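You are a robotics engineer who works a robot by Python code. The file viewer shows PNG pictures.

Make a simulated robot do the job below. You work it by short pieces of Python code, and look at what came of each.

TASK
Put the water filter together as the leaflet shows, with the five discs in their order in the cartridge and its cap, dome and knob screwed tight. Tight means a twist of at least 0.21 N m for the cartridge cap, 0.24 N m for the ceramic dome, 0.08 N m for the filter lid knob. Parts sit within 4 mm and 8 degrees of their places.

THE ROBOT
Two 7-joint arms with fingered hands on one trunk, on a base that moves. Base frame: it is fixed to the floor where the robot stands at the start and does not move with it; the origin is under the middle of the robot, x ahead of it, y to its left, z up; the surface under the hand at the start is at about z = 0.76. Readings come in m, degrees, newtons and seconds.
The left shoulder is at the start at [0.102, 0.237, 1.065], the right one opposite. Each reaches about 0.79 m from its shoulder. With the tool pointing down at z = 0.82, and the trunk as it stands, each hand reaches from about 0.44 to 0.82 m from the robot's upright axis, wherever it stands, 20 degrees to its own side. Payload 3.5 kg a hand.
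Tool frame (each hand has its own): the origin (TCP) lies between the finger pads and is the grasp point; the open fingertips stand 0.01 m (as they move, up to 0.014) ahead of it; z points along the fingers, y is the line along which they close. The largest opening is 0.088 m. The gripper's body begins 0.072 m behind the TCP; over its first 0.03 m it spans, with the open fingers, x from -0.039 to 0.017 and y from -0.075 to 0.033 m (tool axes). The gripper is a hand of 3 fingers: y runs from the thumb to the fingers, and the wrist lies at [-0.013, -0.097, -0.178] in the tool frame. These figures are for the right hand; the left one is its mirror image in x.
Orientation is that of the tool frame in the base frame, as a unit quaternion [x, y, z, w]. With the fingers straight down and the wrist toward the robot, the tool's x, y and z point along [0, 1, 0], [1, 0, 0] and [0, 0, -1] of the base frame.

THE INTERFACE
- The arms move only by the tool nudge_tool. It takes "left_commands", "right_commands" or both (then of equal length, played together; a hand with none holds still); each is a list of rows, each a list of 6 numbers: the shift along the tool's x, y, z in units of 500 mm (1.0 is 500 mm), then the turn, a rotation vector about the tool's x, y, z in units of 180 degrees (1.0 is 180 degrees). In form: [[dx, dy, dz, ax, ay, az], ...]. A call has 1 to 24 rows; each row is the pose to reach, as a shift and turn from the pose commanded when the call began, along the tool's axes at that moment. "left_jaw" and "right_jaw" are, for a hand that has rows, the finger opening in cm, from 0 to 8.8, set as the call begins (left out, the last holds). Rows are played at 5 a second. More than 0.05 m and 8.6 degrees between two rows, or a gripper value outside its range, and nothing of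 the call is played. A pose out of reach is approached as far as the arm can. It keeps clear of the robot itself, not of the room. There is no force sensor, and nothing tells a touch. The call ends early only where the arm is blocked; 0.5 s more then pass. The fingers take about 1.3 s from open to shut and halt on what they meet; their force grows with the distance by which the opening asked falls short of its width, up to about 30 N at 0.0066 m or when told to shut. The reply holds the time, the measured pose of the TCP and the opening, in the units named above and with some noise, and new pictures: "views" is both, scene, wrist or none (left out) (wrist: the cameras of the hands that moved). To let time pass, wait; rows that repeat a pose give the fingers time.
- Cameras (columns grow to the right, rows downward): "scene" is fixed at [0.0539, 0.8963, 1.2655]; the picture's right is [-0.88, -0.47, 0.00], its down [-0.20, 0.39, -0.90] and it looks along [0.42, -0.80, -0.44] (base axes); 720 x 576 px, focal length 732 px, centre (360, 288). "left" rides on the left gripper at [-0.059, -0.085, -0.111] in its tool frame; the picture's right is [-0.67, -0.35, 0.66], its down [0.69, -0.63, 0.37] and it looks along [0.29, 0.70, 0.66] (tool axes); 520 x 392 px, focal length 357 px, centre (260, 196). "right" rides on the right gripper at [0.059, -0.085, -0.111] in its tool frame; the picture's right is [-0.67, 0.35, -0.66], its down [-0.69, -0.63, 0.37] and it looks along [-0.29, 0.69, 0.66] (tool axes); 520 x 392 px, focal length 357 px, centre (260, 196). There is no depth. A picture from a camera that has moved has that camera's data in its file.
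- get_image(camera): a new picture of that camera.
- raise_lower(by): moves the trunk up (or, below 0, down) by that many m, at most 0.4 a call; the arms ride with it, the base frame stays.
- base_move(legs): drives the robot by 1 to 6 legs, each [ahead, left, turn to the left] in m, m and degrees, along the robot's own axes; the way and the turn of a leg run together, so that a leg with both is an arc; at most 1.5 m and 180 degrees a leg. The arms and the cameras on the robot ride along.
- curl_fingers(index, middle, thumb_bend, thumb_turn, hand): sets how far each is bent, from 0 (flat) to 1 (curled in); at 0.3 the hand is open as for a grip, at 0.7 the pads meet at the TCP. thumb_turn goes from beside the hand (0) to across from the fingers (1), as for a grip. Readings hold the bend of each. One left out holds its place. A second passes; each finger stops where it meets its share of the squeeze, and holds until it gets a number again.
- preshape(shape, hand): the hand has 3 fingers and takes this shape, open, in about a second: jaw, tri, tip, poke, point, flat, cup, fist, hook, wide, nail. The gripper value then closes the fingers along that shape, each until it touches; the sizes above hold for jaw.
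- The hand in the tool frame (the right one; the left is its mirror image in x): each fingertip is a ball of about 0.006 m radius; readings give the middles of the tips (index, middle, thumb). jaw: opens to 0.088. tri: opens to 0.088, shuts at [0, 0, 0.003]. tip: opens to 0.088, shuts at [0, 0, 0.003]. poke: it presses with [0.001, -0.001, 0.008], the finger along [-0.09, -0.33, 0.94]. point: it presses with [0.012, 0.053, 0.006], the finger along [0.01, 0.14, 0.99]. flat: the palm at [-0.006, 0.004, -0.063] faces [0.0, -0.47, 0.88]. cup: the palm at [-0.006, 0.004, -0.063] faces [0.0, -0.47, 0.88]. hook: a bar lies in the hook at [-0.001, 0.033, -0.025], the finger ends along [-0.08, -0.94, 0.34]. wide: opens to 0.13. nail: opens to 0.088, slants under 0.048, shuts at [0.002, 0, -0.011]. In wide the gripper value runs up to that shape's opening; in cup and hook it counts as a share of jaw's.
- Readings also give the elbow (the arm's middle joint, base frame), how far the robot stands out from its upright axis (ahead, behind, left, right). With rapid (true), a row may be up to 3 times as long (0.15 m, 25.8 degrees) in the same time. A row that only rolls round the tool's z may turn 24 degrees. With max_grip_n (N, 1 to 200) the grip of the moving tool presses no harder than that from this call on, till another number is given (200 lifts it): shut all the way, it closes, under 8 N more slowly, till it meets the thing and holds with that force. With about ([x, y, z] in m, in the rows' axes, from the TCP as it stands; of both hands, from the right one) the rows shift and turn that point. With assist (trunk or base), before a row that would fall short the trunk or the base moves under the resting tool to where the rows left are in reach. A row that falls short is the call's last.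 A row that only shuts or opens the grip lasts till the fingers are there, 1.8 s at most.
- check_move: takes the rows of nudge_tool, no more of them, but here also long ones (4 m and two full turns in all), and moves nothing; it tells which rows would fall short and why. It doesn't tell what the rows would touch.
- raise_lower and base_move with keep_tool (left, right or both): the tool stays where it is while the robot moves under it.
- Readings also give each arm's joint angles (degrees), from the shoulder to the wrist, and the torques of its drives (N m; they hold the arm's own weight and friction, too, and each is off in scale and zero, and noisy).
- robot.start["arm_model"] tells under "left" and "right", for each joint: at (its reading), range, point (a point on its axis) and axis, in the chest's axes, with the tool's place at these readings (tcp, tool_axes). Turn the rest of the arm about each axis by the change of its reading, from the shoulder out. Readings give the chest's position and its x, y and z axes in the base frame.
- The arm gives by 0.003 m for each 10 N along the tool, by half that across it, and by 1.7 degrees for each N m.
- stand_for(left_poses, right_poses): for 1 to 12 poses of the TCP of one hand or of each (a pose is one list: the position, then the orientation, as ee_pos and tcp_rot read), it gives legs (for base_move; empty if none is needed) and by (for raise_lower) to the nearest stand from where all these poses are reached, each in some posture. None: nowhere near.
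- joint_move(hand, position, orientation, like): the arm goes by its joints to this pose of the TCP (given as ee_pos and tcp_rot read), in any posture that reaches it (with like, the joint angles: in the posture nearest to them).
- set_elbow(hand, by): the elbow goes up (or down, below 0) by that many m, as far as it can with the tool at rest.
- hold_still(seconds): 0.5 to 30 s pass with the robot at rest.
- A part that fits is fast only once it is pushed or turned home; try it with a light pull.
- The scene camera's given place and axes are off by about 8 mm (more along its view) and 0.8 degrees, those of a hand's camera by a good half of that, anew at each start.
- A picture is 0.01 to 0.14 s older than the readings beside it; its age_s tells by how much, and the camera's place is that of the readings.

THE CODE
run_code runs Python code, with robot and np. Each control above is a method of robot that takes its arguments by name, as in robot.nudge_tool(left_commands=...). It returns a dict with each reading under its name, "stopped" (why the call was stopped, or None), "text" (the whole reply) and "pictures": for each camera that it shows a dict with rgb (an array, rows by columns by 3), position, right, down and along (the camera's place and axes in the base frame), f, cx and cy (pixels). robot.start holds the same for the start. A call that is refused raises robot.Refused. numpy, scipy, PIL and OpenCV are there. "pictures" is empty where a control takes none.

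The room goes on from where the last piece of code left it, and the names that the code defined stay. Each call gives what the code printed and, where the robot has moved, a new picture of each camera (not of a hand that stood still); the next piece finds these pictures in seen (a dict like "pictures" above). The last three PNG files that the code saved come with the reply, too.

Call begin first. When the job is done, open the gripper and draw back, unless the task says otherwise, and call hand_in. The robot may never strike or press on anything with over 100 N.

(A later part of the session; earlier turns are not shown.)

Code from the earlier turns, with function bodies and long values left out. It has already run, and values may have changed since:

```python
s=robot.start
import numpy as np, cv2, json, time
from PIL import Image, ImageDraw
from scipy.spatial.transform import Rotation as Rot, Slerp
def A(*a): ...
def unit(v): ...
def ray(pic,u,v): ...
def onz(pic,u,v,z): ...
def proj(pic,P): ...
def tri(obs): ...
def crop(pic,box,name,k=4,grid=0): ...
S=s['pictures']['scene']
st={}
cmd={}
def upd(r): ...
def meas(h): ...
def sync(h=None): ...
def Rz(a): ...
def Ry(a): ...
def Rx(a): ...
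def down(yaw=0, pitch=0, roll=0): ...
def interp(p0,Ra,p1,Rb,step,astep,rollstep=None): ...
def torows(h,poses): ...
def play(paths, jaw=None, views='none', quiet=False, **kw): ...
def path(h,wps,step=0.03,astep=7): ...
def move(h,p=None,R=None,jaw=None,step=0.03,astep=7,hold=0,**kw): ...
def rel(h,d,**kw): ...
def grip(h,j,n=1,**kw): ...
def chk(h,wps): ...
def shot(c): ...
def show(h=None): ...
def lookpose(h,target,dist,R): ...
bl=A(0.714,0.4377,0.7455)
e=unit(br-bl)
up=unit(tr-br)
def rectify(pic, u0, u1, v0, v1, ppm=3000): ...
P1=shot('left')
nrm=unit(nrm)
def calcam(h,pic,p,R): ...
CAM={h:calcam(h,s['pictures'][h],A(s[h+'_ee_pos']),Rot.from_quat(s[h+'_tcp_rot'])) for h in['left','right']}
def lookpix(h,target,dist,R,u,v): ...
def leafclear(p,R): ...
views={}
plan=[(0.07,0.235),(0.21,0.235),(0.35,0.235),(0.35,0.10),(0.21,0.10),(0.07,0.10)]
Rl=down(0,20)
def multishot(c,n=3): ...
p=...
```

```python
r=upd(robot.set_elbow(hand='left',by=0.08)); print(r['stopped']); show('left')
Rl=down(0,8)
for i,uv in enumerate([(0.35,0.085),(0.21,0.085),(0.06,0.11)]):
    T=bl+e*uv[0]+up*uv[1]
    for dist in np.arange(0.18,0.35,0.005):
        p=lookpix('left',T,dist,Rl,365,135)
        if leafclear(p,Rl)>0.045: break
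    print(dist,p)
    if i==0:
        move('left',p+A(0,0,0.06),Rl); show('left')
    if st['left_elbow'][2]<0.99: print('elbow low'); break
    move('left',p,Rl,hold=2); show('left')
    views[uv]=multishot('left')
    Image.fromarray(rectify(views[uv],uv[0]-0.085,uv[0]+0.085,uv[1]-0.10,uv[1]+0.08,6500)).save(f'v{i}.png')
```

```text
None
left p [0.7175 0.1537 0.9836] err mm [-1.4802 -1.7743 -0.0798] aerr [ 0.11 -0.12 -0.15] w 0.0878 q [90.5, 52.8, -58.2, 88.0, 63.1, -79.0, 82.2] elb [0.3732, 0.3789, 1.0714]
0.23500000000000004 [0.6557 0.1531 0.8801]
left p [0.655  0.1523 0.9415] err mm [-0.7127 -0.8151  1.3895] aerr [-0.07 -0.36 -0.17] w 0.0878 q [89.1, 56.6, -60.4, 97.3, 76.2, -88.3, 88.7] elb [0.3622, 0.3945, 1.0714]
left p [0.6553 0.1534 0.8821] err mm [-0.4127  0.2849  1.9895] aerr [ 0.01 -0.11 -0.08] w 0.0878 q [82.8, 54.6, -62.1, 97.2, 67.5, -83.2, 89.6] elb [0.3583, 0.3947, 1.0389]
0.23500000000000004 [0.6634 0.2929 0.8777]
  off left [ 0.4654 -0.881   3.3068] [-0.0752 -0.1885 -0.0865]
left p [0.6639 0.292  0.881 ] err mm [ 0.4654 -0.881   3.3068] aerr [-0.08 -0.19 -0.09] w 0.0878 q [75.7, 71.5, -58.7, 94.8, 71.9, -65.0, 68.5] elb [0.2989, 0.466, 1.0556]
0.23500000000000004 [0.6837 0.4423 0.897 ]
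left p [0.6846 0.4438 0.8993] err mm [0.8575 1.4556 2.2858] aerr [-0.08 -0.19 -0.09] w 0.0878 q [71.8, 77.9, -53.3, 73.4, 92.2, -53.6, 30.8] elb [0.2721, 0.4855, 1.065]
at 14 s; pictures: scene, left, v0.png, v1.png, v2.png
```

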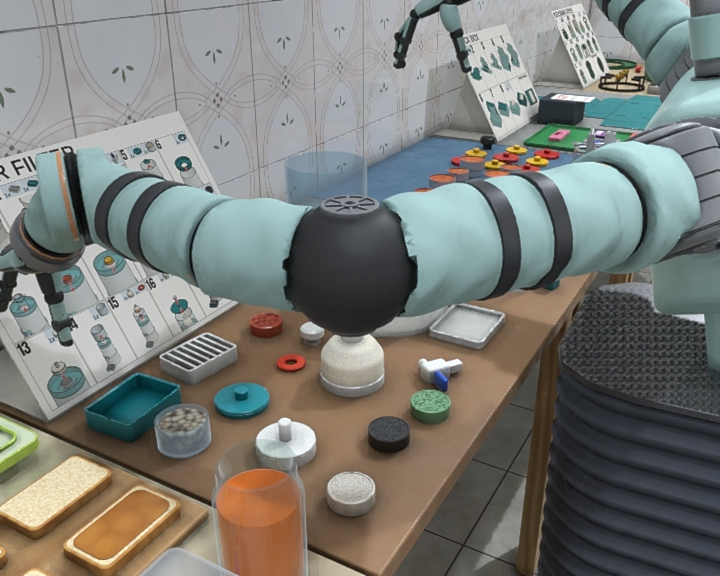

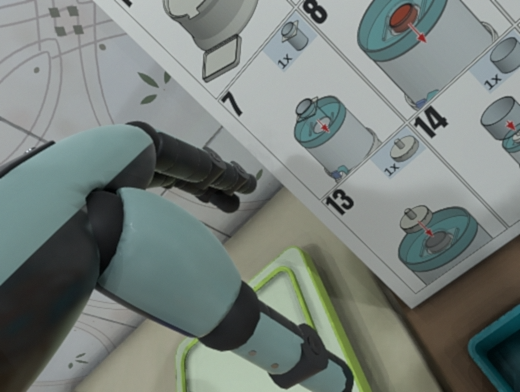

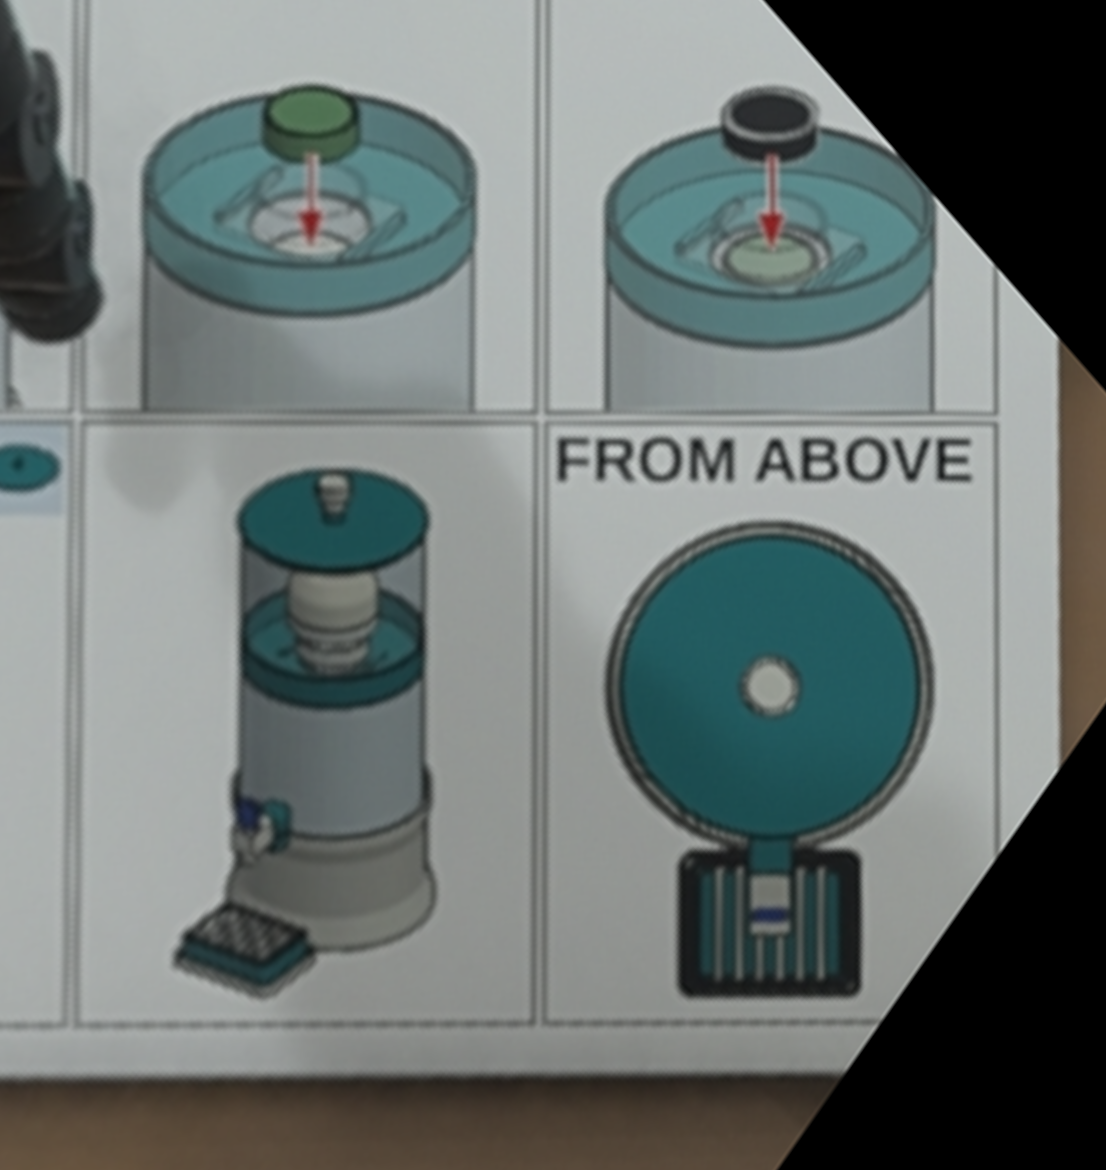

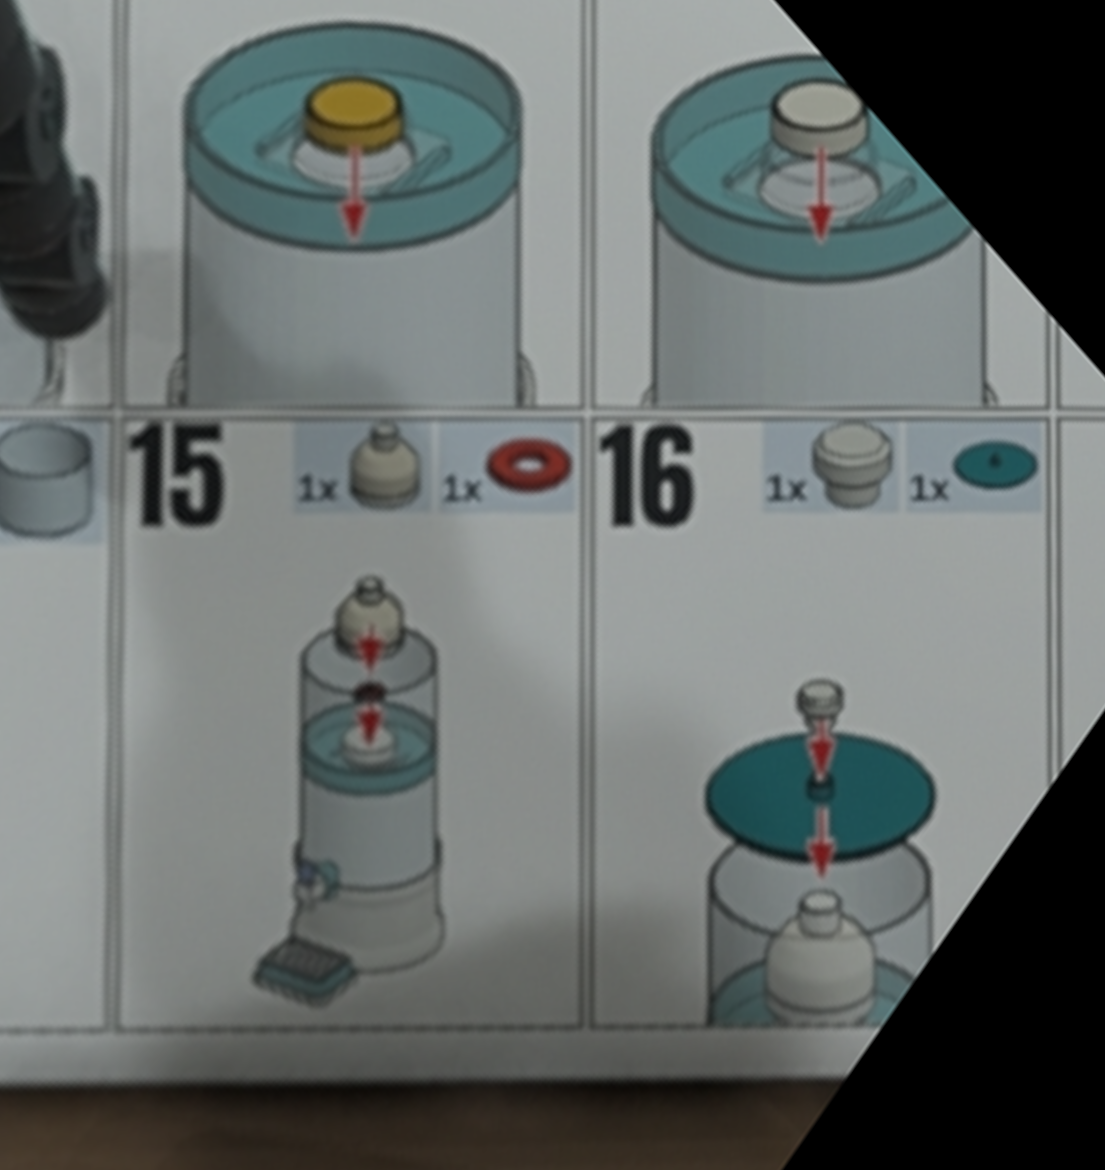

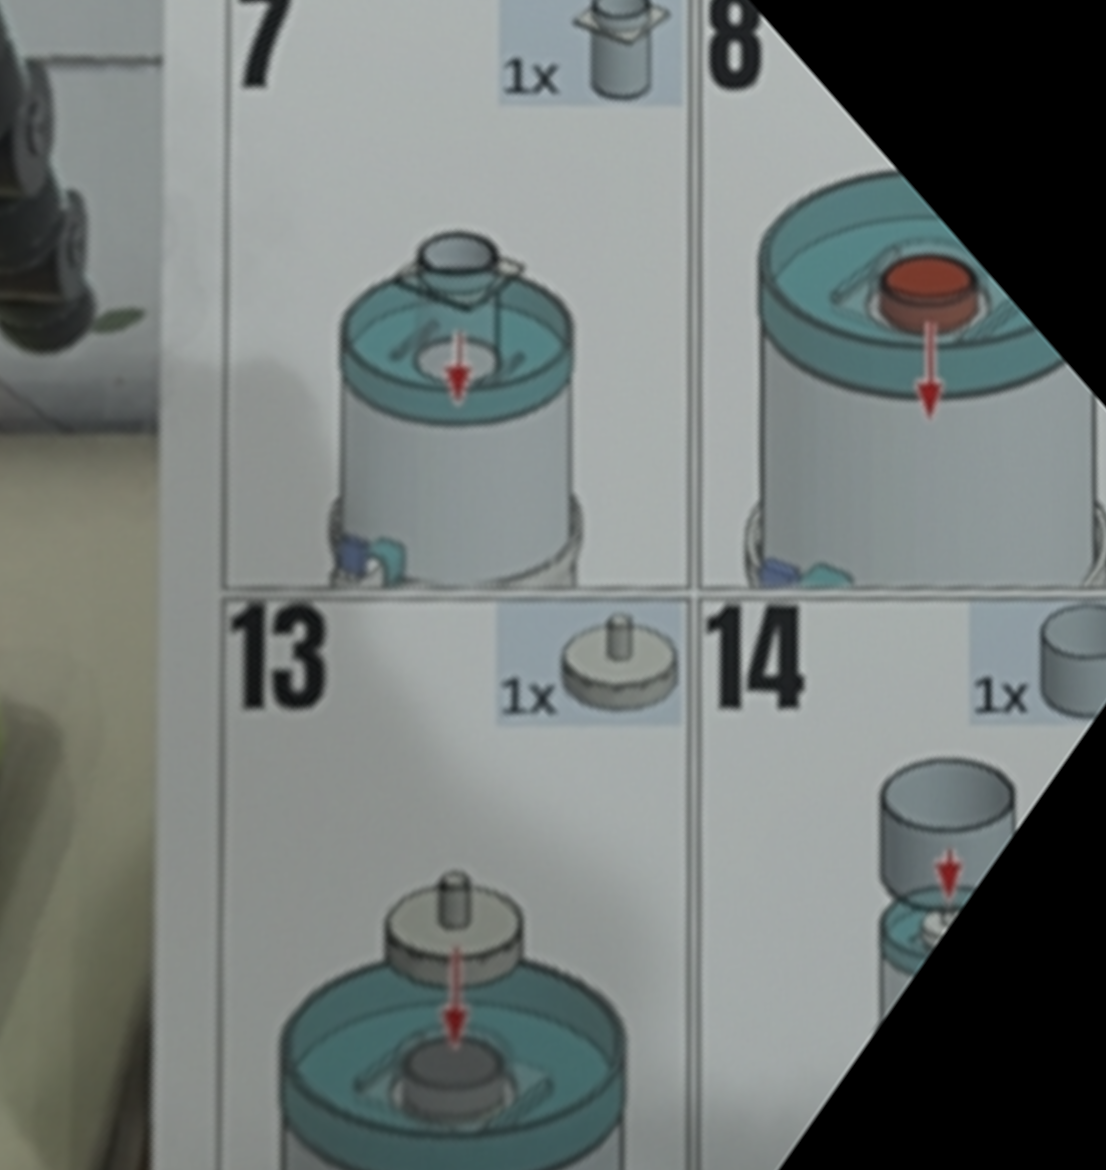

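```python
ps=[]
for i in range(8):
    r=robot.get_image(camera='left'); 
    if i==0: print(r.keys()); print(r['text'])
    ps.append(np.r_[r['pictures']['left']['position'],r['pictures']['left']['along'], r.get('left_ee_pos',[0,0,0]), r.get('right_ee_pos',[0,0,0])])
ps=np.array(ps); print(ps); print(ps.std(0)*1000)
for i in range(4):
    r=upd(robot.hold_still(seconds=0.5)); show(); print(r['robot x, y, heading'],r['chest position'])
for i in range(3):
    grip('left',None,2); show('left')
```

```text
dict_keys(['stopped', 'text', 'taken', 'pictures'])
taken
[[ 0.584   0.3838  0.9963  0.7814  0.284  -0.5557  0.      0.      0.      0.      0.      0.    ]
 [ 0.584   0.3838  0.9963  0.7814  0.284  -0.5557  0.      0.      0.      0.      0.      0.    ]
 [ 0.584   0.3838  0.9963  0.7814  0.284  -0.5557  0.      0.      0.      0.      0.      0.    ]
 [ 0.584   0.3838  0.9963  0.7814  0.284  -0.5557  0.      0.      0.      0.      0.      0.    ]
 [ 0.584   0.3838  0.9963  0.7814  0.284  -0.5557  0.      0.      0.      0.      0.      0.    ]
 [ 0.584   0.3838  0.9963  0.7814  0.284  -0.5557  0.      0.      0.      0.      0.      0.    ]
 [ 0.584   0.3838  0.9963  0.7814  0.284  -0.5557  0.      0.      0.      0.      0.      0.    ]
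 [ 0.584   0.3838  0.9963  0.7814  0.284  -0.5557  0.      0.      0.      0.      0.      0.    ]]
[0. 0. 0. 0. 0. 0. 0. 0. 0. 0. 0. 0.]
left p [0.6846 0.4438 0.8992] err mm [0.8575 1.4556 2.1858] aerr [-0.08 -0.19 -0.09] w 0.0878 q [71.8, 77.9, -53.4, 73.5, 92.1, -53.6, 30.9] elb [0.2721, 0.4855, 1.065]
right p [ 0.4569 -0.0927  1.1048] err mm [-0.2 -0.4  0.5] aerr [-0.16  0.16  0.  ] w 0.0875 q [130.5, 66.1, -72.6, 119.8, -125.0, 111.0, -132.8] elb [0.3092, -0.3876, 1.2402]
[-0.0026, 0.0024, 0.1] [0.0475, 0.0008, 1.0663]
left p [0.6846 0.4438 0.8992] err mm [0.8575 1.4556 2.1858] aerr [-0.08 -0.19 -0.09] w 0.0878 q [71.9, 77.9, -53.4, 73.5, 92.1, -53.6, 30.9] elb [0.2721, 0.4855, 1.065]
right p [ 0.4569 -0.0927  1.1048] err mm [-0.2 -0.4  0.5] aerr [-0.16  0.16  0.  ] w 0.0875 q [130.5, 66.1, -72.6, 119.8, -125.0, 111.0, -132.8] elb [0.3099, -0.3848, 1.2444]
[-0.0026, 0.0024, 0.1] [0.0474, 0.0008, 1.0663]
left p [0.6846 0.4438 0.8992] err mm [0.8575 1.4556 2.1858] aerr [-0.08 -0.19 -0.09] w 0.0878 q [71.8, 77.9, -53.4, 73.5, 92.1, -53.6, 30.9] elb [0.2721, 0.4855, 1.065]
right p [ 0.4569 -0.0927  1.1049] err mm [-0.2 -0.4  0.6] aerr [-0.16 -0.    0.  ] w 0.0875 q [130.5, 66.1, -72.6, 119.8, -125.0, 111.0, -132.8] elb [0.3099, -0.3848, 1.2444]
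[-0.0026, 0.0024, 0.1] [0.0474, 0.0008, 1.0663]
left p [0.6845 0.4438 0.8992] err mm [0.7575 1.4556 2.1858] aerr [-0.08 -0.19 -0.09] w 0.0878 q [71.8, 77.9, -53.4, 73.5, 92.1, -53.6, 30.9] elb [0.2721, 0.4855, 1.065]
right p [ 0.4569 -0.0927  1.1048] err mm [-0.2 -0.4  0.5] aerr [-0.16  0.16  0.  ] w 0.0875 q [130.5, 66.1, -72.6, 119.8, -125.0, 111.0, -132.8] elb [0.3099, -0.3848, 1.2444]
[-0.0026, 0.0024, 0.1] [0.0474, 0.0008, 1.0663]
left p [0.6845 0.4438 0.8992] err mm [0.7575 1.4556 2.1858] aerr [-0.08 -0.19 -0.09] w 0.0878 q [71.8, 77.9, -53.4, 73.5, 92.1, -53.6, 30.9] elb [0.2721, 0.4855, 1.065]
left p [0.6845 0.4438 0.8992] err mm [0.7575 1.4556 2.1858] aerr [-0.08 -0.19 -0.09] w 0.0878 q [71.8, 77.9, -53.4, 73.5, 92.1, -53.6, 30.9] elb [0.2721, 0.4855, 1.065]
left p [0.6846 0.4438 0.8992] err mm [0.8575 1.4556 2.1858] aerr [-0.08 -0.19 -0.09] w 0.0878 q [71.8, 77.9, -53.4, 73.5, 92.1, -53.6, 30.9] elb [0.2721, 0.4855, 1.065]
at 18 s; pictures: scene
```

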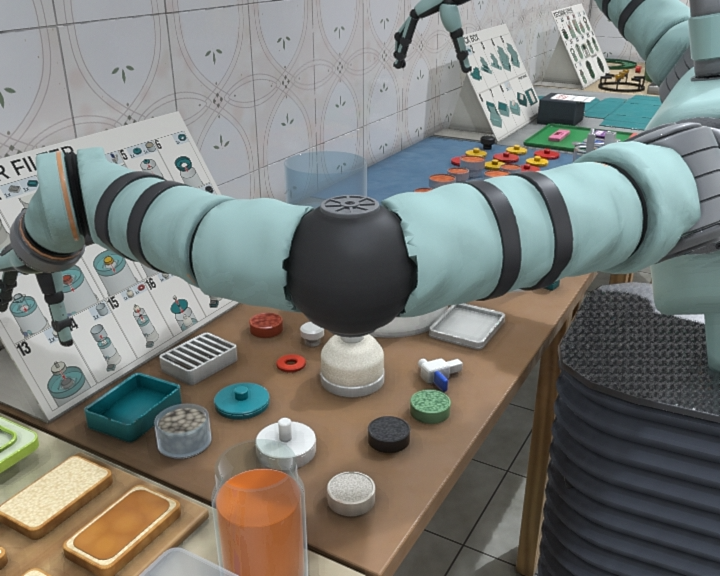

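```python
import pickle
DB=[]
def snap(h,tag=''):
    P=dict(shot(h)); P['h']=h; P['tag']=tag
    if h!='scene':
        P['cmd']=cmd[h]; P['meas']=meas(h); P['q']=st[h+'_joint angles']; P['tips']=A(st[h+'_fingertips'])
    P['id']=len(DB); DB.append(P); return P
snap('left','cal')
move('left',A(0.60,0.40,1.0))
cal=[((0.2,0.13),0.36,down(0,10)),((0.25,0.13),0.36,down(-35,10)),((0.3,0.13),0.40,down(-10,-15)),((0.2,0.13),0.40,down(-45,0,-15)),
((0.2,0.2),0.33,down(-15,35)),((0.15,0.2),0.33,down(25,25)),((0.15,0.15),0.40,down(35,-5)),((0.2,0.15),0.36,down(10,10,25)),((0.2,0.15),0.36,down(-20,20,-25)),((0.2,0.15),0.5,down(0,5))]
for uv,dist,R in cal:
    T=bl+e*uv[0]+up*uv[1]
    p=lookpix('left',T,dist,R,360,130)
    print(p,round(leafclear(p,R),3),chk('left',[(p,R)]).split('\n')[0])
```

```text
off left [-1.4 -0.8  3. ] [ 0.0922 -0.356  -0.1561]
[0.5819 0.3058 0.9866] 0.171 every row is in reach
[0.6521 0.3487 0.9875] 0.12 every row is in reach
[0.6416 0.229  1.0898] 0.157 every row is in reach
[0.7153 0.4499 1.0216] 0.09 left hand would fall short: row 1 (row 1: the arm is stretched; short by 0.041 m and 16.0 degrees; no clear posture reaches the last pose from here; it does with the base 0.2 m ahead and 0.0 to the left; with assist the robot looks for a place from which the rows are in reach)
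[0.6339 0.3509 0.9523] 0.13 every row is in reach
[0.6084 0.2709 0.9839] 0.16 every row is in reach
[0.5985 0.2465 1.0783] 0.203 every row is in reach
[0.5922 0.2018 1.0188] 0.175 every row is in reach
[0.6427 0.4204 0.9293] 0.107 every row is in reach
[0.4997 0.3093 1.1141] 0.302 every row is in reach
at 19 s; pictures: scene, left
```

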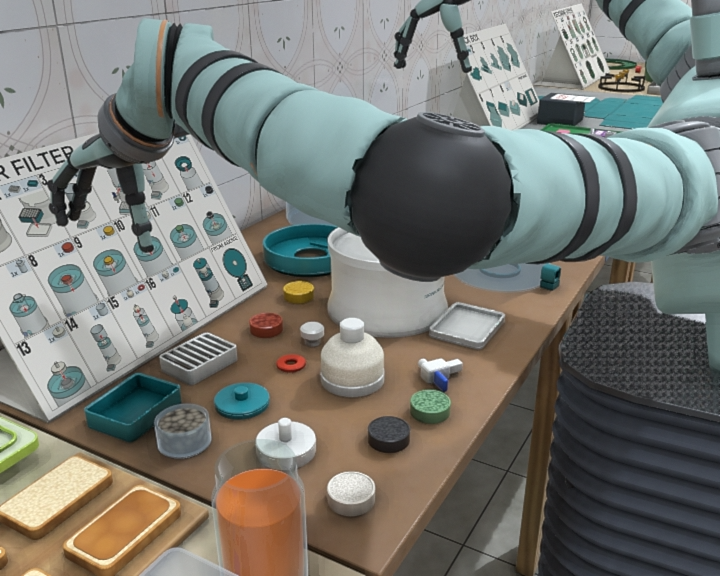

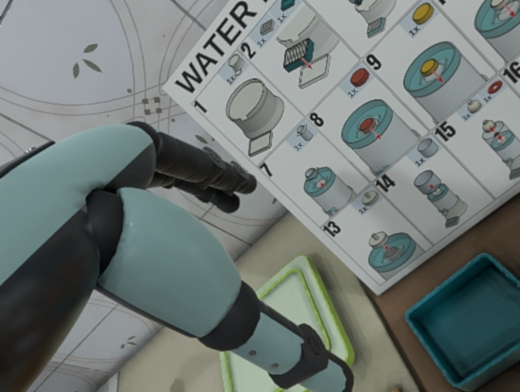

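```python
def reach(h,wps): 
    t=chk(h,wps); return t.startswith('every row'),t
snap('left','cal')
for uv,dist,R in cal:
    T=bl+e*uv[0]+up*uv[1]
    p=lookpix('left',T,dist,R,360,130)
    ok,t=reach('left',[(p,R)])
    if not ok: print('skip'); continue
    move('left',p,R,hold=2,quiet=True); show('left'); snap('left','cal')
    if st['left_elbow'][2]<1.0: upd(robot.set_elbow(hand='left',by=0.06))
def sheet(ps,name,cols=3,sc=1):
    ims=[p['rgb'] for p in ps]; 
    while len(ims)%cols: ims.append(np.zeros_like(ims[0]))
    I=np.vstack([np.hstack(ims[i:i+cols]) for i in range(0,len(ims),cols)])
    I=Image.fromarray(I); I.resize((int(I.width*sc),int(I.height*sc)),Image.LANCZOS).save(name)
sheet(DB[2:],'a.png',3,0.7)
```

```text
left p [0.5828 0.3063 0.989 ] err mm [0.9142 0.5171 2.3746] aerr [-0.18 -0.06  0.23] w 0.0878 q [80.0, 89.9, -52.5, 114.8, 86.3, -74.5, 74.8] elb [0.2332, 0.5032, 1.1188]
left p [0.6513 0.3487 0.9889] err mm [-0.7548  0.0101  1.4113] aerr [-0.03 -0.11 -0.01] w 0.0878 q [77.5, 78.9, -46.2, 77.6, 123.7, -67.8, -2.2] elb [0.2733, 0.4856, 1.085]
left p [0.6405 0.2278 1.0921] err mm [-1.0921 -1.1965  2.2754] aerr [ 0.04 -0.24 -0.07] w 0.0878 q [114.5, 58.8, -68.1, 64.0, 127.5, -110.5, 57.6] elb [0.3545, 0.3716, 1.1854]
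skip
left p [0.6341 0.35   0.956 ] err mm [ 0.1509 -0.879   3.6935] aerr [0.05 0.06 0.02] w 0.0878 q [55.9, 93.1, -46.7, 106.6, 43.1, -19.5, 63.6] elb [0.1982, 0.5242, 1.0889]
left p [0.6075 0.268  0.986 ] err mm [-0.8988 -2.8856  2.0835] aerr [-0.01  0.08 -0.16] w 0.0878 q [74.8, 67.5, -45.0, 118.6, 69.0, -119.4, 120.2] elb [0.3109, 0.456, 1.0473]
left p [0.5966 0.2459 1.0798] err mm [-1.9469 -0.5634  1.4952] aerr [-0.13  0.06  0.28] w 0.0878 q [104.0, 63.2, -53.6, 90.3, 123.3, -141.6, 132.1] elb [0.3459, 0.4043, 1.1472]
left p [0.5916 0.2008 1.0206] err mm [-0.5501 -0.9838  1.8163] aerr [-0.02 -0.14  0.35] w 0.0878 q [100.8, 56.4, -63.4, 106.4, 102.7, -142.0, 118.6] elb [0.3663, 0.3774, 1.1236]
left p [0.6427 0.4205 0.9326] err mm [-0.0393  0.0558  3.2502] aerr [-0.13 -0.01 -0.07] w 0.0878 q [51.4, 67.0, -10.4, 61.1, 133.0, -76.0, -8.2] elb [0.2541, 0.4851, 0.9934]
left p [0.4994 0.308  1.1168] err mm [-0.3071 -1.3251  2.6792] aerr [ 0.16 -0.19  0.01] w 0.0878 q [95.7, 97.4, -44.4, 116.2, 119.4, -100.3, 77.5] elb [0.1999, 0.5062, 1.1657]
at 41 s; pictures: scene, left, a.png
```

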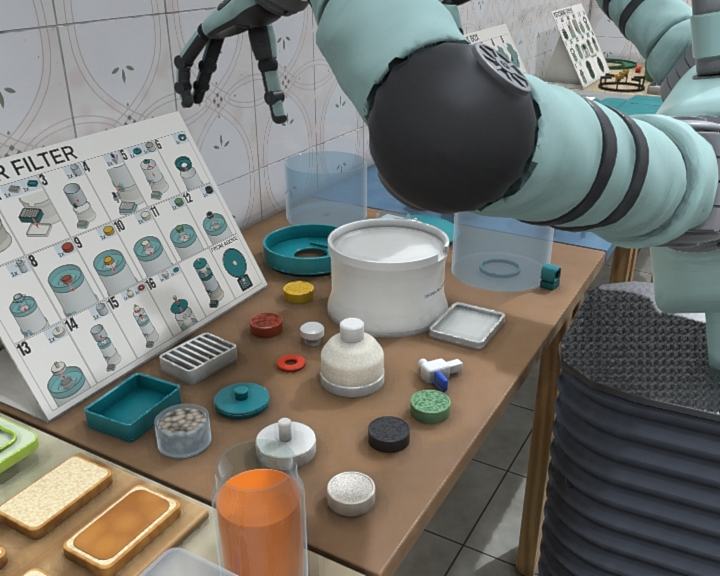

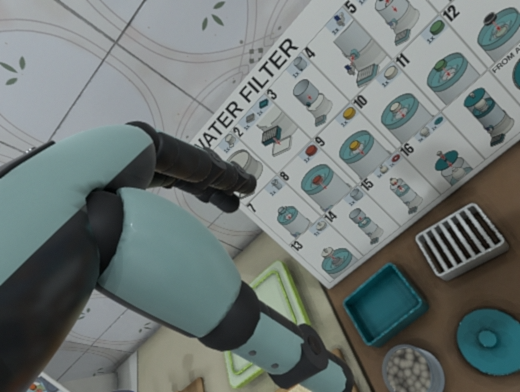

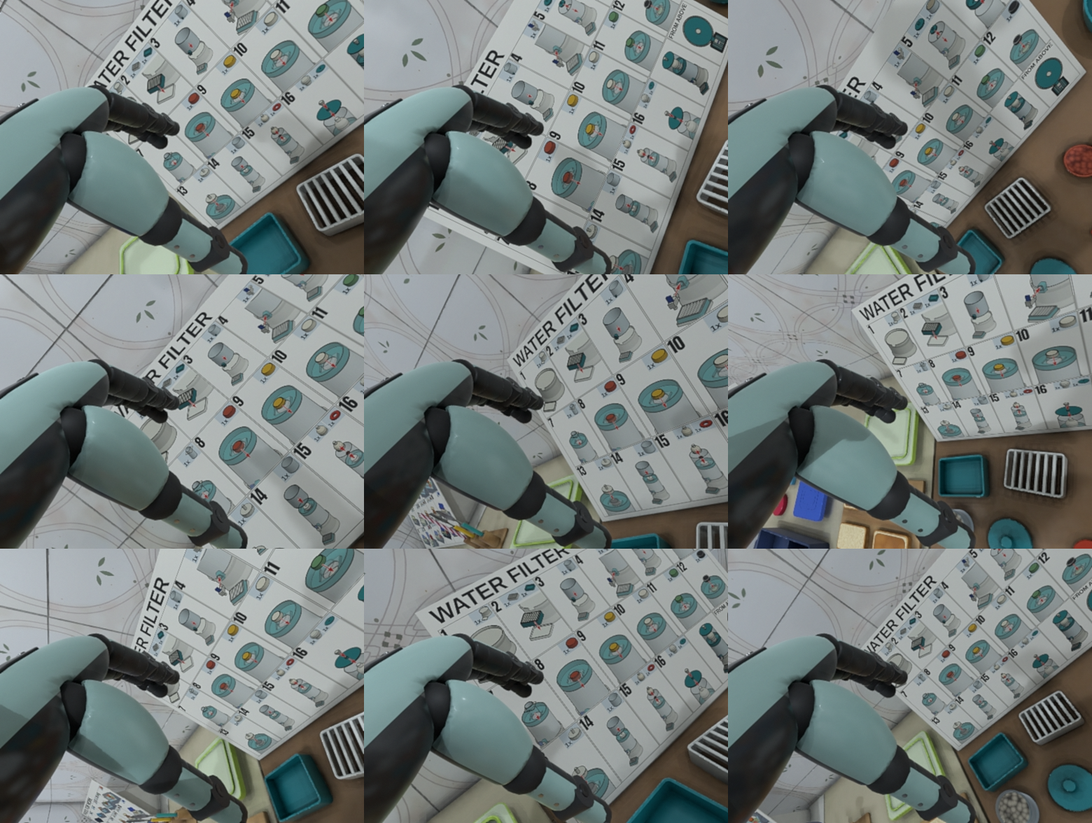

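```python
move('left',A(0.45,0.42,1.12),down(10),quiet=True); snap('left','cal')
calr=[((0.33,0.15),0.50,down(10,5)),((0.33,0.15),0.40,down(25,10)),((0.33,0.15),0.42,down(50,5)),((0.33,0.13),0.42,down(20,-15)),
((0.33,0.2),0.36,down(25,35)),((0.33,0.2),0.36,down(-15,20)),((0.35,0.15),0.42,down(-25,-5)),((0.33,0.15),0.38,down(0,10,-25)),((0.33,0.15),0.42,down(25,15,25)),((0.3,0.17),0.33,down(10,10))]
for uv,dist,R in calr:
    T=bl+e*uv[0]+up*uv[1]
    p=lookpix('right',T,dist,R,160,130)
    ok,t=reach('right',[(p,R)])
    print(p,round(leafclear(p,R),3),ok)
    if not ok or p[2]<0.96: print('skip',t); continue
    move('right',p,R,hold=2,quiet=True); show('right'); snap('right','cal')
    if st['right_elbow'][2]<1.05: upd(robot.set_elbow(hand='right',by=0.06))
snap('scene','cal')
sheet([p for p in DB if p['h']=='right'],'a.png',3,0.7)
```

```text
[ 0.5078 -0.0121  1.1153] 0.279 True
right p [ 0.509  -0.0135  1.1181] err mm [ 1.2131 -1.4401  2.7576] aerr [-0.19  0.02 -0.1 ] w 0.0875 q [129.8, 52.7, -73.6, 105.7, -128.6, 101.6, -137.0] elb [0.3436, -0.3247, 1.2406]
[ 0.6008 -0.0474  1.0297] 0.162 True
right p [ 0.5999 -0.0491  1.0318] err mm [-0.8543 -1.7043  2.136 ] aerr [ 0.11  0.05 -0.13] w 0.0875 q [110.0, 57.5, -72.1, 101.8, -129.9, 73.6, -148.3] elb [0.359, -0.3704, 1.1621]
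[ 0.6812 -0.1049  1.0615] 0.116 False
skip right hand would fall short: row 1 (row 1: joint 7 at its end (1 is at the shoulder); short by 0.055 m and 14.0 degrees; another posture of the arm reaches the last pose; with assist the robot looks for a place from which the rows are in reach)
right fingertips at the last pose, as now bent (base frame): [[0.708, -0.065, 1.066], [0.72, -0.073, 1.065], [0.649, -0.144, 1.058]]
[ 0.6473 -0.0075  1.1076] 0.151 False
skip right hand would fall short: row 1 (row 1: joint 7 at its end (1 is at the shoulder); short by 0.031 m and 8.0 degrees; another posture of the arm reaches the last pose; with assist the robot looks for a place from which the rows are in reach)
right fingertips at the last pose, as now bent (base frame): [[0.689, 0.012, 1.095], [0.694, -0.001, 1.094], [0.601, -0.025, 1.121]]
[ 0.6218 -0.0481  0.9596] 0.127 False
skip right hand would fall short: row 1 (row 1: joint 5 at its end (1 is at the shoulder); short by 0.017 m and 6.0 degrees; another posture of the arm reaches the last pose; with assist the robot looks for a place from which the rows are in reach)
right fingertips at the last pose, as now bent (base frame): [[0.657, -0.027, 0.988], [0.664, -0.039, 0.988], [0.585, -0.066, 0.932]]
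[0.5781 0.0932 1.0153] 0.183 True
right p [0.5759 0.093  1.0167] err mm [-2.2184 -0.1913  1.4439] aerr [0.24 0.18 0.19] w 0.0875 q [135.1, 20.1, -96.7, 83.4, -145.3, 104.4, -104.3] elb [0.3618, -0.154, 1.2236]
[0.5713 0.1012 1.0969] 0.219 True
right p [0.5704 0.1005 1.0992] err mm [-0.9492 -0.7023  2.2984] aerr [-0.14  0.26 -0.09] w 0.0879 q [140.4, 14.5, -91.2, 48.7, -121.6, 115.8, -133.5] elb [0.338, -0.1172, 1.2411]
[0.565  0.1155 1.0305] 0.197 True
right p [0.5643 0.115  1.0343] err mm [-0.6779 -0.5263  3.8263] aerr [-0.16 -0.25 -0.15] w 0.0879 q [128.9, 7.9, -81.3, 62.1, -163.2, 126.8, -155.5] elb [0.3634, -0.1009, 1.179]
[ 0.6185 -0.1245  0.9748] 0.121 True
right p [ 0.6173 -0.1255  0.9774] err mm [-1.1848 -1.0248  2.6349] aerr [-0.18 -0.09 -0.07] w 0.0879 q [79.7, 68.0, -52.5, 98.6, -102.0, 47.9, -165.0] elb [0.317, -0.4496, 1.062]
[0.6323 0.0424 1.0042] 0.122 True
right p [0.6328 0.0416 1.0074] err mm [ 0.4732 -0.8331  3.1894] aerr [ 0.12 -0.09 -0.13] w 0.0879 q [114.6, 35.7, -77.2, 84.5, -144.1, 84.9, -133.9] elb [0.3975, -0.2578, 1.1567]
at 57 s; pictures: scene, right, left, a.png
```

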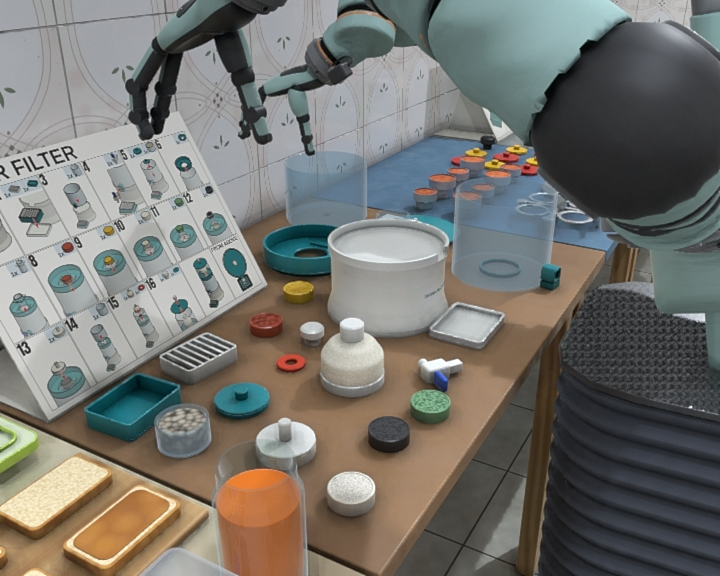

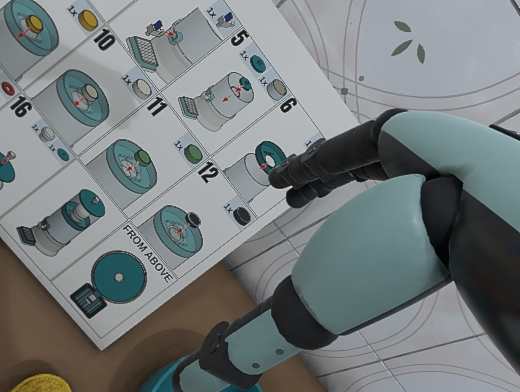

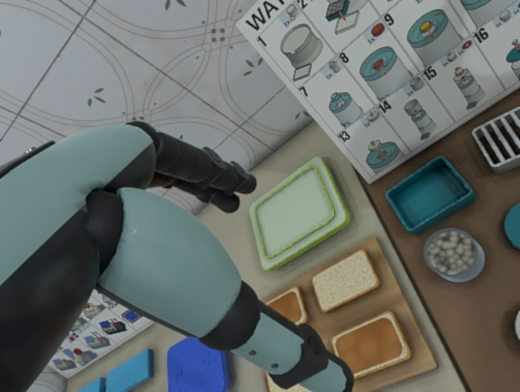

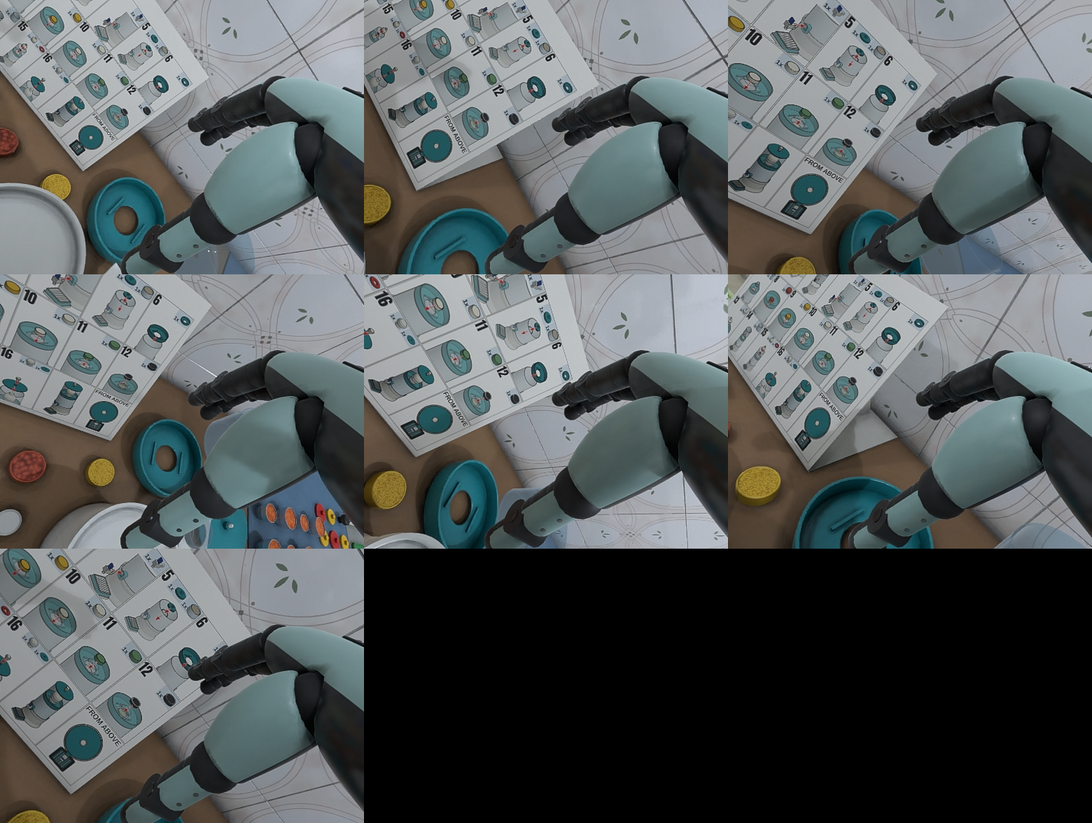

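```python
lib=r'''
from scipy.optimize import least_squares
HM={}
m=np.ones((392,520),np.uint8); cv2.fillPoly(m,[np.array([(0,145),(60,130),(140,112),(200,135),(262,165),(265,200),(245,220),(225,225),(265,285),(330,320),(365,380),(365,392),(0,392)])],0); HM['left']=m
m=np.ones((392,520),np.uint8); cv2.fillPoly(m,[np.array([(520,120),(390,98),(320,130),(260,165),(262,200),(285,220),(300,225),(260,290),(200,320),(160,380),(160,392),(520,392)])],0); HM['right']=m
HM['scene']=np.ones((576,720),np.uint8)
MOUNT={h:(CAM[h][0].copy(),Rot.from_matrix(CAM[h][1].T)) for h in['left','right']}
MOUNT['scene']=(A(S['position']),Rot.from_matrix(np.array([S['right'],S['down'],S['along']]).T))
def setcam(P,pose=None):
    t,Rm=MOUNT[P['h']]
    if P['h']=='scene': c,Rc=t,Rm
    else:
        p,R=pose if pose is not None else P.get('pose',P['meas']); c=p+R.apply(t); Rc=R*Rm
    M=Rc.as_matrix(); P['position']=c; P['right'],P['down'],P['along']=M[:,0],M[:,1],M[:,2]
    if P['h'] in PP: P['cx'],P['cy']=PP[P['h']]
    return P
PP={'left':(259.5,195.5),'right':(259.5,195.5),'scene':(359.5,287.5)}
def rect2(P,O,U,V,ur,vr,ppm):
    us=ur[0]+np.arange(int((ur[1]-ur[0])*ppm))/ppm; vs=vr[1]-np.arange(int((vr[1]-vr[0])*ppm))/ppm
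    UU,VV=np.meshgrid(us,vs); X=O+UU[...,None]*U+VV[...,None]*V
    q=proj(P,X).astype(np.float32)
    im=cv2.remap(P['rgb'],q[...,0],q[...,1],cv2.INTER_CUBIC)
    mk=cv2.remap(HM[P['h']],q[...,0],q[...,1],cv2.INTER_NEAREST)*(((X-P['position'])@P['along'])>0)
    return im,mk.astype(np.uint8),X
def tracks(Ps,O,U,V,ur,vr,ppm=1500,w=16,sr=18,thr=0.85,mind=18):
    Rs=[]
    for P in Ps:
        im,mk,X=rect2(P,O,U,V,ur,vr,ppm); g=cv2.GaussianBlur(cv2.cvtColor(im,cv2.COLOR_RGB2GRAY).astype(np.float32),(0,0),1.5)
        Rs.append((g,cv2.erode(mk,np.ones((2*w+5,2*w+5),np.uint8),borderValue=0)))
    free=np.ones_like(Rs[0][1]); b=w+sr+2; free[:b]=0;free[-b:]=0;free[:,:b]=0;free[:,-b:]=0
    T=[]
    for i,(g,mk) in enumerate(Rs):
        c=cv2.goodFeaturesToTrack(g,300,0.04,mind,mask=mk*free,blockSize=15)
        if c is None: continue
        for x,y in c[:,0].astype(int):
            t=g[y-w:y+w+1,x-w:x+w+1]; obs=[(i,proj(Ps[i],X[y,x]))]
            for j,(g2,m2) in enumerate(Rs):
                if j==i or not m2[y,x]: continue
                M=cv2.matchTemplate(g2[y-w-sr:y+w+sr+1,x-w-sr:x+w+sr+1],t,cv2.TM_CCOEFF_NORMED)
                yy,xx=np.unravel_index(M.argmax(),M.shape)
                if M.max()<thr or min(yy,xx)==0 or max(yy,xx)==2*sr or not m2[y+yy-sr,x+xx-sr]: continue
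                dx=0.5*(M[yy,xx-1]-M[yy,xx+1])/(M[yy,xx-1]-2*M[yy,xx]+M[yy,xx+1]); dy=0.5*(M[yy-1,xx]-M[yy+1,xx])/(M[yy-1,xx]-2*M[yy,xx]+M[yy+1,xx])
                obs.append((j,proj(Ps[j],X[y,x]+U*(xx-sr+dx)/ppm-V*(yy-sr+dy)/ppm)))
            if len(obs)>=3: T.append((X[y,x],obs)); cv2.circle(free,(int(x),int(y)),mind,0,-1)
    return T
'''
open('lib2.py','w').write(lib); exec(lib)
Ps=[setcam(P) for P in DB if P['tag']=='cal']
T=tracks(Ps,bl,e,up,(-0.025,0.44),(-0.025,0.32))
print(len(T),np.bincount([j for X,o in T for j,_ in o]))
import scipy, os; print(os.cpu_count(), scipy.__version__)
```

```text
369 [ 35 134 160 169 163 120 154 161 125 137 251 113  96  62 104 126  95  40  91 279]
2 1.16.1
at 57 s; pictures: none, as the robot has not moved
```

```python
from scipy.sparse import lil_matrix
def BA(Ps,T,plane,intr=False,sp=0.001,sa=0.12,key='meas'):
    O,U,V=plane; N=np.cross(U,V)
    hs=['left','right','scene']; n=len(Ps); m=len(T)
    oi=np.array([j for X,o in T for j,_ in o]); ok=np.array([k for k,(X,o) in enumerate(T) for _ in o]); uv=np.array([q for X,o in T for _,q in o])
    hi=np.array([hs.index(P['h']) for P in Ps])
    p0=np.array([P[key][0] if P['h']!='scene' else np.zeros(3) for P in Ps]); R0_=Rot.concatenate([P[key][1] if P['h']!='scene' else Rot.identity() for P in Ps])
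    t0=np.array([MOUNT[h][0] for h in hs]); M0=Rot.concatenate([MOUNT[h][1] for h in hs])
    f=np.array([P['f'] for P in Ps]); c=np.array([[P['cx'],P['cy']] for P in Ps])
    x0=np.r_[np.zeros(18+6+3+6*n),np.array([[(X-O)@U,(X-O)@V] for X,o in T]).ravel()*1000]
    sw=np.where(hi==2,1e-3,1.0)
    def unpack(x):
        mo=x[:18].reshape(3,6); it=x[18:24].reshape(3,2); pl=x[24:27]; d=x[27:27+6*n].reshape(n,6); q=x[27+6*n:].reshape(m,2)/1000
        t=t0+mo[:,:3]/1000; M=M0*Rot.from_rotvec(np.radians(mo[:,3:]))
        p=p0+d[:,:3]/1000; R=Rot.from_rotvec(np.radians(d[:,3:]))*R0_
        X=O+q[:,:1]*U+q[:,1:]*V+(pl[0]/1000+pl[1]/100*q[:,:1]+pl[2]/100*q[:,1:])*N
        return mo,it,pl,d,t,M,p,R,X
    def res(x):
        mo,it,pl,d,t,M,p,R,X=unpack(x)
        C=p+R.apply(t[hi]); Rc=R*M[hi]
        Y=Rc[oi].inv().apply(X[ok]-C[oi]); z=Y[:,:2]/Y[:,2:]
        I=it[hi][oi]; z=z*(1+I[:,:1]/100+I[:,1:]/100*(z**2).sum(1,keepdims=True))
        r=(z*f[oi,None]+c[oi]-uv)/0.3
        r=r/np.sqrt(np.sqrt(1+(r**2).sum(1,keepdims=True)/4))
        return np.r_[r.ravel(),(d/np.r_[[sp*1000]*3,[sa]*3]/sw[:,None]).ravel(),(mo/np.r_[[8]*3,[1]*3]).ravel(),it.ravel()/(5 if intr else 1e-3)]
    J=lil_matrix((2*len(oi)+6*n+24,len(x0)),dtype=int)
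    for a in range(len(oi)):
        h=hi[oi[a]]; cols=list(range(6*h,6*h+6))+[18+2*h,19+2*h,24,25,26]+list(range(27+6*oi[a],33+6*oi[a]))+[27+6*n+2*ok[a],28+6*n+2*ok[a]]
        J[2*a,cols]=1;J[2*a+1,cols]=1
    b=2*len(oi)
    for a in range(6*n): J[b+a,27+a]=1
    for a in range(24): J[b+6*n+a,a]=1
    from scipy.optimize._numdiff import approx_derivative,group_columns
    J=J.tocsr(); g=group_columns(J); x=x0
    for i in range(15):
        r=res(x); Jm=approx_derivative(res,x,method='2-point',abs_step=1e-5,sparsity=(J,g)); H=(Jm.T@Jm).toarray()
        dx=-np.linalg.solve(H+1e-6*np.eye(len(x)),Jm.T@r); x=x+dx
        if abs(dx[:27]).max()<2e-3: break
    r=res(x); sd=np.sqrt(np.diag(np.linalg.inv(H)))
    print('iters',i,'median px',np.median(np.linalg.norm(r[:b].reshape(-1,2),axis=1))*0.3)
    out=unpack(x); print('mount d\n',out[0],'\nsd\n',sd[:18].reshape(3,6),'\nintr',out[1].ravel(),sd[18:24],'plane',out[2],sd[24:27])
    return out
out=BA(Ps,T,(bl,e,up),intr=True)
out=BA(Ps,T,(bl,e,up),intr=False)
mo,it,pl,d,t,M,p,R,X=out
for i,P in enumerate(Ps):
    if P['h']!='scene': print(P['h'],'vs meas',d[i].round(2),'vs cmd',((p[i]-P['cmd'][0])*1000).round(2),np.degrees((R[i]*P['cmd'][1].inv()).as_rotvec()).round(2))
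```

```text
iters 14 median px 1.3852620277957184
mount d
 [[ -0.4281  -4.6665  -5.1962  -0.2769  -0.2139   0.4168]
 [ -2.5809  -2.0217   8.7308  -0.2456  -0.2737   0.5545]
 [  2.5728   1.677  -15.7111   1.2419   0.5932   1.3232]] 
sd
 [[0.9181 1.1227 1.2062 0.1043 0.0994 0.1069]
 [1.2797 1.8535 2.0116 0.1559 0.1798 0.1217]
 [4.3166 5.0442 4.0352 0.14   0.1537 0.1238]] 
intr [ 1.5073 -0.0049  1.2391 -1.3313 -1.4301  6.1759] [0.2975 0.176  0.639  0.3947 0.6691 0.8677] plane [27.8669 -1.6074 -1.425 ] [0.8986 0.2012 0.1611]
iters 14 median px 1.3740007291201863
mount d
 [[  1.3054  -2.232   -3.531   -0.191   -0.2953   0.4478]
 [ -3.6744  -1.3077   8.1692  -0.2559  -0.2191   0.5494]
 [ -5.1469   3.2781 -22.3812   1.6809   0.1598   1.5983]] 
sd
 [[0.8832 0.9765 1.0905 0.1031 0.0921 0.1069]
 [1.2437 1.2847 1.2608 0.1465 0.1415 0.1215]
 [2.6139 2.4154 2.3688 0.12   0.1297 0.1121]] 
intr [ 0. -0.  0. -0. -0.  0.] [0.001 0.001 0.001 0.001 0.001 0.001] plane [27.5965 -1.3503 -1.8315] [0.8877 0.1965 0.1604]
left vs meas [-1.72  0.6   1.57  0.   -0.04 -0.03] vs cmd [-0.86  2.06  3.76] [-0.07 -0.23 -0.12]
left vs meas [ 0.09  0.45  1.03 -0.12 -0.02  0.06] vs cmd [-1.31 -0.35  4.03] [-0.03 -0.38 -0.09]
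left vs meas [-0.38  1.07 -1.64  0.24  0.06 -0.  ] vs cmd [0.54 1.59 0.74] [0.05 0.   0.23]
left vs meas [-0.78 -1.51  0.12  0.08  0.01  0.28] vs cmd [-1.53 -1.5   1.53] [ 0.06 -0.1   0.27]
left vs meas [ 1.24  0.01 -1.22 -0.11  0.02 -0.01] vs cmd [ 0.15 -1.19  1.05] [-0.06 -0.22 -0.08]
left vs meas [ 0.67 -0.01 -0.2  -0.    0.    0.03] vs cmd [ 0.82 -0.89  3.5 ] [0.04 0.07 0.05]
left vs meas [ 0.71 -0.44  0.5  -0.08 -0.03  0.01] vs cmd [-0.18 -3.33  2.58] [-0.08  0.05 -0.15]
left vs meas [ 2.72 -1.99  0.51  0.09 -0.15 -0.2 ] vs cmd [ 0.77 -2.56  2.01] [-0.04 -0.09  0.08]
left vs meas [-0.57  0.05 -0.62 -0.09  0.06 -0.13] vs cmd [-1.12 -0.94  1.2 ] [-0.11 -0.09  0.22]
left vs meas [ 0.13  0.79 -0.8   0.04  0.02  0.04] vs cmd [0.09 0.85 2.45] [-0.08  0.01 -0.03]
left vs meas [-0.02  1.61 -0.21  0.01  0.03 -0.04] vs cmd [-0.32  0.29  2.47] [ 0.17 -0.16 -0.04]
left vs meas [-0.94  0.4   0.3  -0.03  0.04  0.03] vs cmd [-1.74 -0.5   1.2 ] [-0.1  -0.05 -0.15]
right vs meas [-0.7   0.01 -0.72 -0.01  0.09  0.01] vs cmd [ 0.52 -1.43  2.04] [-0.2   0.11 -0.1 ]
right vs meas [ 0.99  0.49  1.21  0.01 -0.06 -0.05] vs cmd [ 0.13 -1.21  3.35] [ 0.12 -0.01 -0.19]
right vs meas [ 0.72 -1.7  -0.01 -0.13 -0.03 -0.08] vs cmd [-1.5  -1.89  1.43] [0.12 0.15 0.11]
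right vs meas [ 0.06  0.22  0.41 -0.01  0.03  0.01] vs cmd [-0.88 -0.49  2.71] [-0.15  0.29 -0.08]
right vs meas [ 0.25 -0.98 -1.11 -0.01  0.01 -0.05] vs cmd [-0.42 -1.51  2.71] [-0.17 -0.24 -0.2 ]
right vs meas [-0.79  1.11  0.28  0.13  0.02  0.11] vs cmd [-1.97  0.09  2.92] [-0.05 -0.06  0.03]
right vs meas [-1.63 -0.22  0.95  0.05 -0.    0.03] vs cmd [-1.15 -1.05  4.14] [ 0.18 -0.09 -0.1 ]
at 57 s; pictures: none, as the robot has not moved
```

```python
def newplane(plane,pl):
    O,U,V=plane; N=np.cross(U,V)
    O2=O+N*pl[0]/1000; U2=unit(U+N*pl[1]/100); V2=V+N*pl[2]/100; V2=unit(V2-U2*(V2@U2)); return O2,U2,V2
MOUNT0=dict(MOUNT)
plane=newplane((bl,e,up),out[2]); print(plane)
ims=[]
for i in [2,4,10,13,15,19]:
    im,mk,X=rect2(Ps[i],*plane,(-0.025,0.44),(-0.025,0.32),1000); ims.append({'rgb':im})
sheet(ims,'a.png',3)
T=tracks(Ps,*plane,(-0.035,0.45),(-0.035,0.33),sr=24,thr=0.88)
print(len(T),np.bincount([j for X,o in T for j,_ in o]))
out=BA(Ps,T,plane,intr=True)
```

```text
(array([0.6899, 0.4393, 0.7588]), array([-0.0433, -0.999 ,  0.0108]), array([ 0.4973, -0.0122,  0.8675]))
294 [ 37 105 129 152 153 107 130 159 147 187 208 101 156 137 112 113 117 194 111  37]
iters 14 median px 0.09825881336609789
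mount d
 [[  1.5082  -0.9801   0.1588  -0.0023  -0.153    0.2934]
 [  0.0638   0.1291   9.1804  -0.1612   0.2385   0.195 ]
 [ -3.5387  13.8524 -14.5763   1.3429   0.0896   1.0622]] 
sd
 [[0.8066 0.9665 1.0789 0.0884 0.0822 0.0781]
 [0.9482 1.2457 1.3611 0.1018 0.1078 0.0865]
 [5.2122 5.9452 4.763  0.1863 0.1984 0.1396]] 
intr [  0.0802  -0.0298  -0.5     -0.229    3.9918 -15.2518] [0.1505 0.0853 0.2965 0.1406 0.7943 1.9429] plane [-5.43   -0.5116 -0.3856] [0.8106 0.1605 0.1256]
at 57 s; pictures: a.png
```

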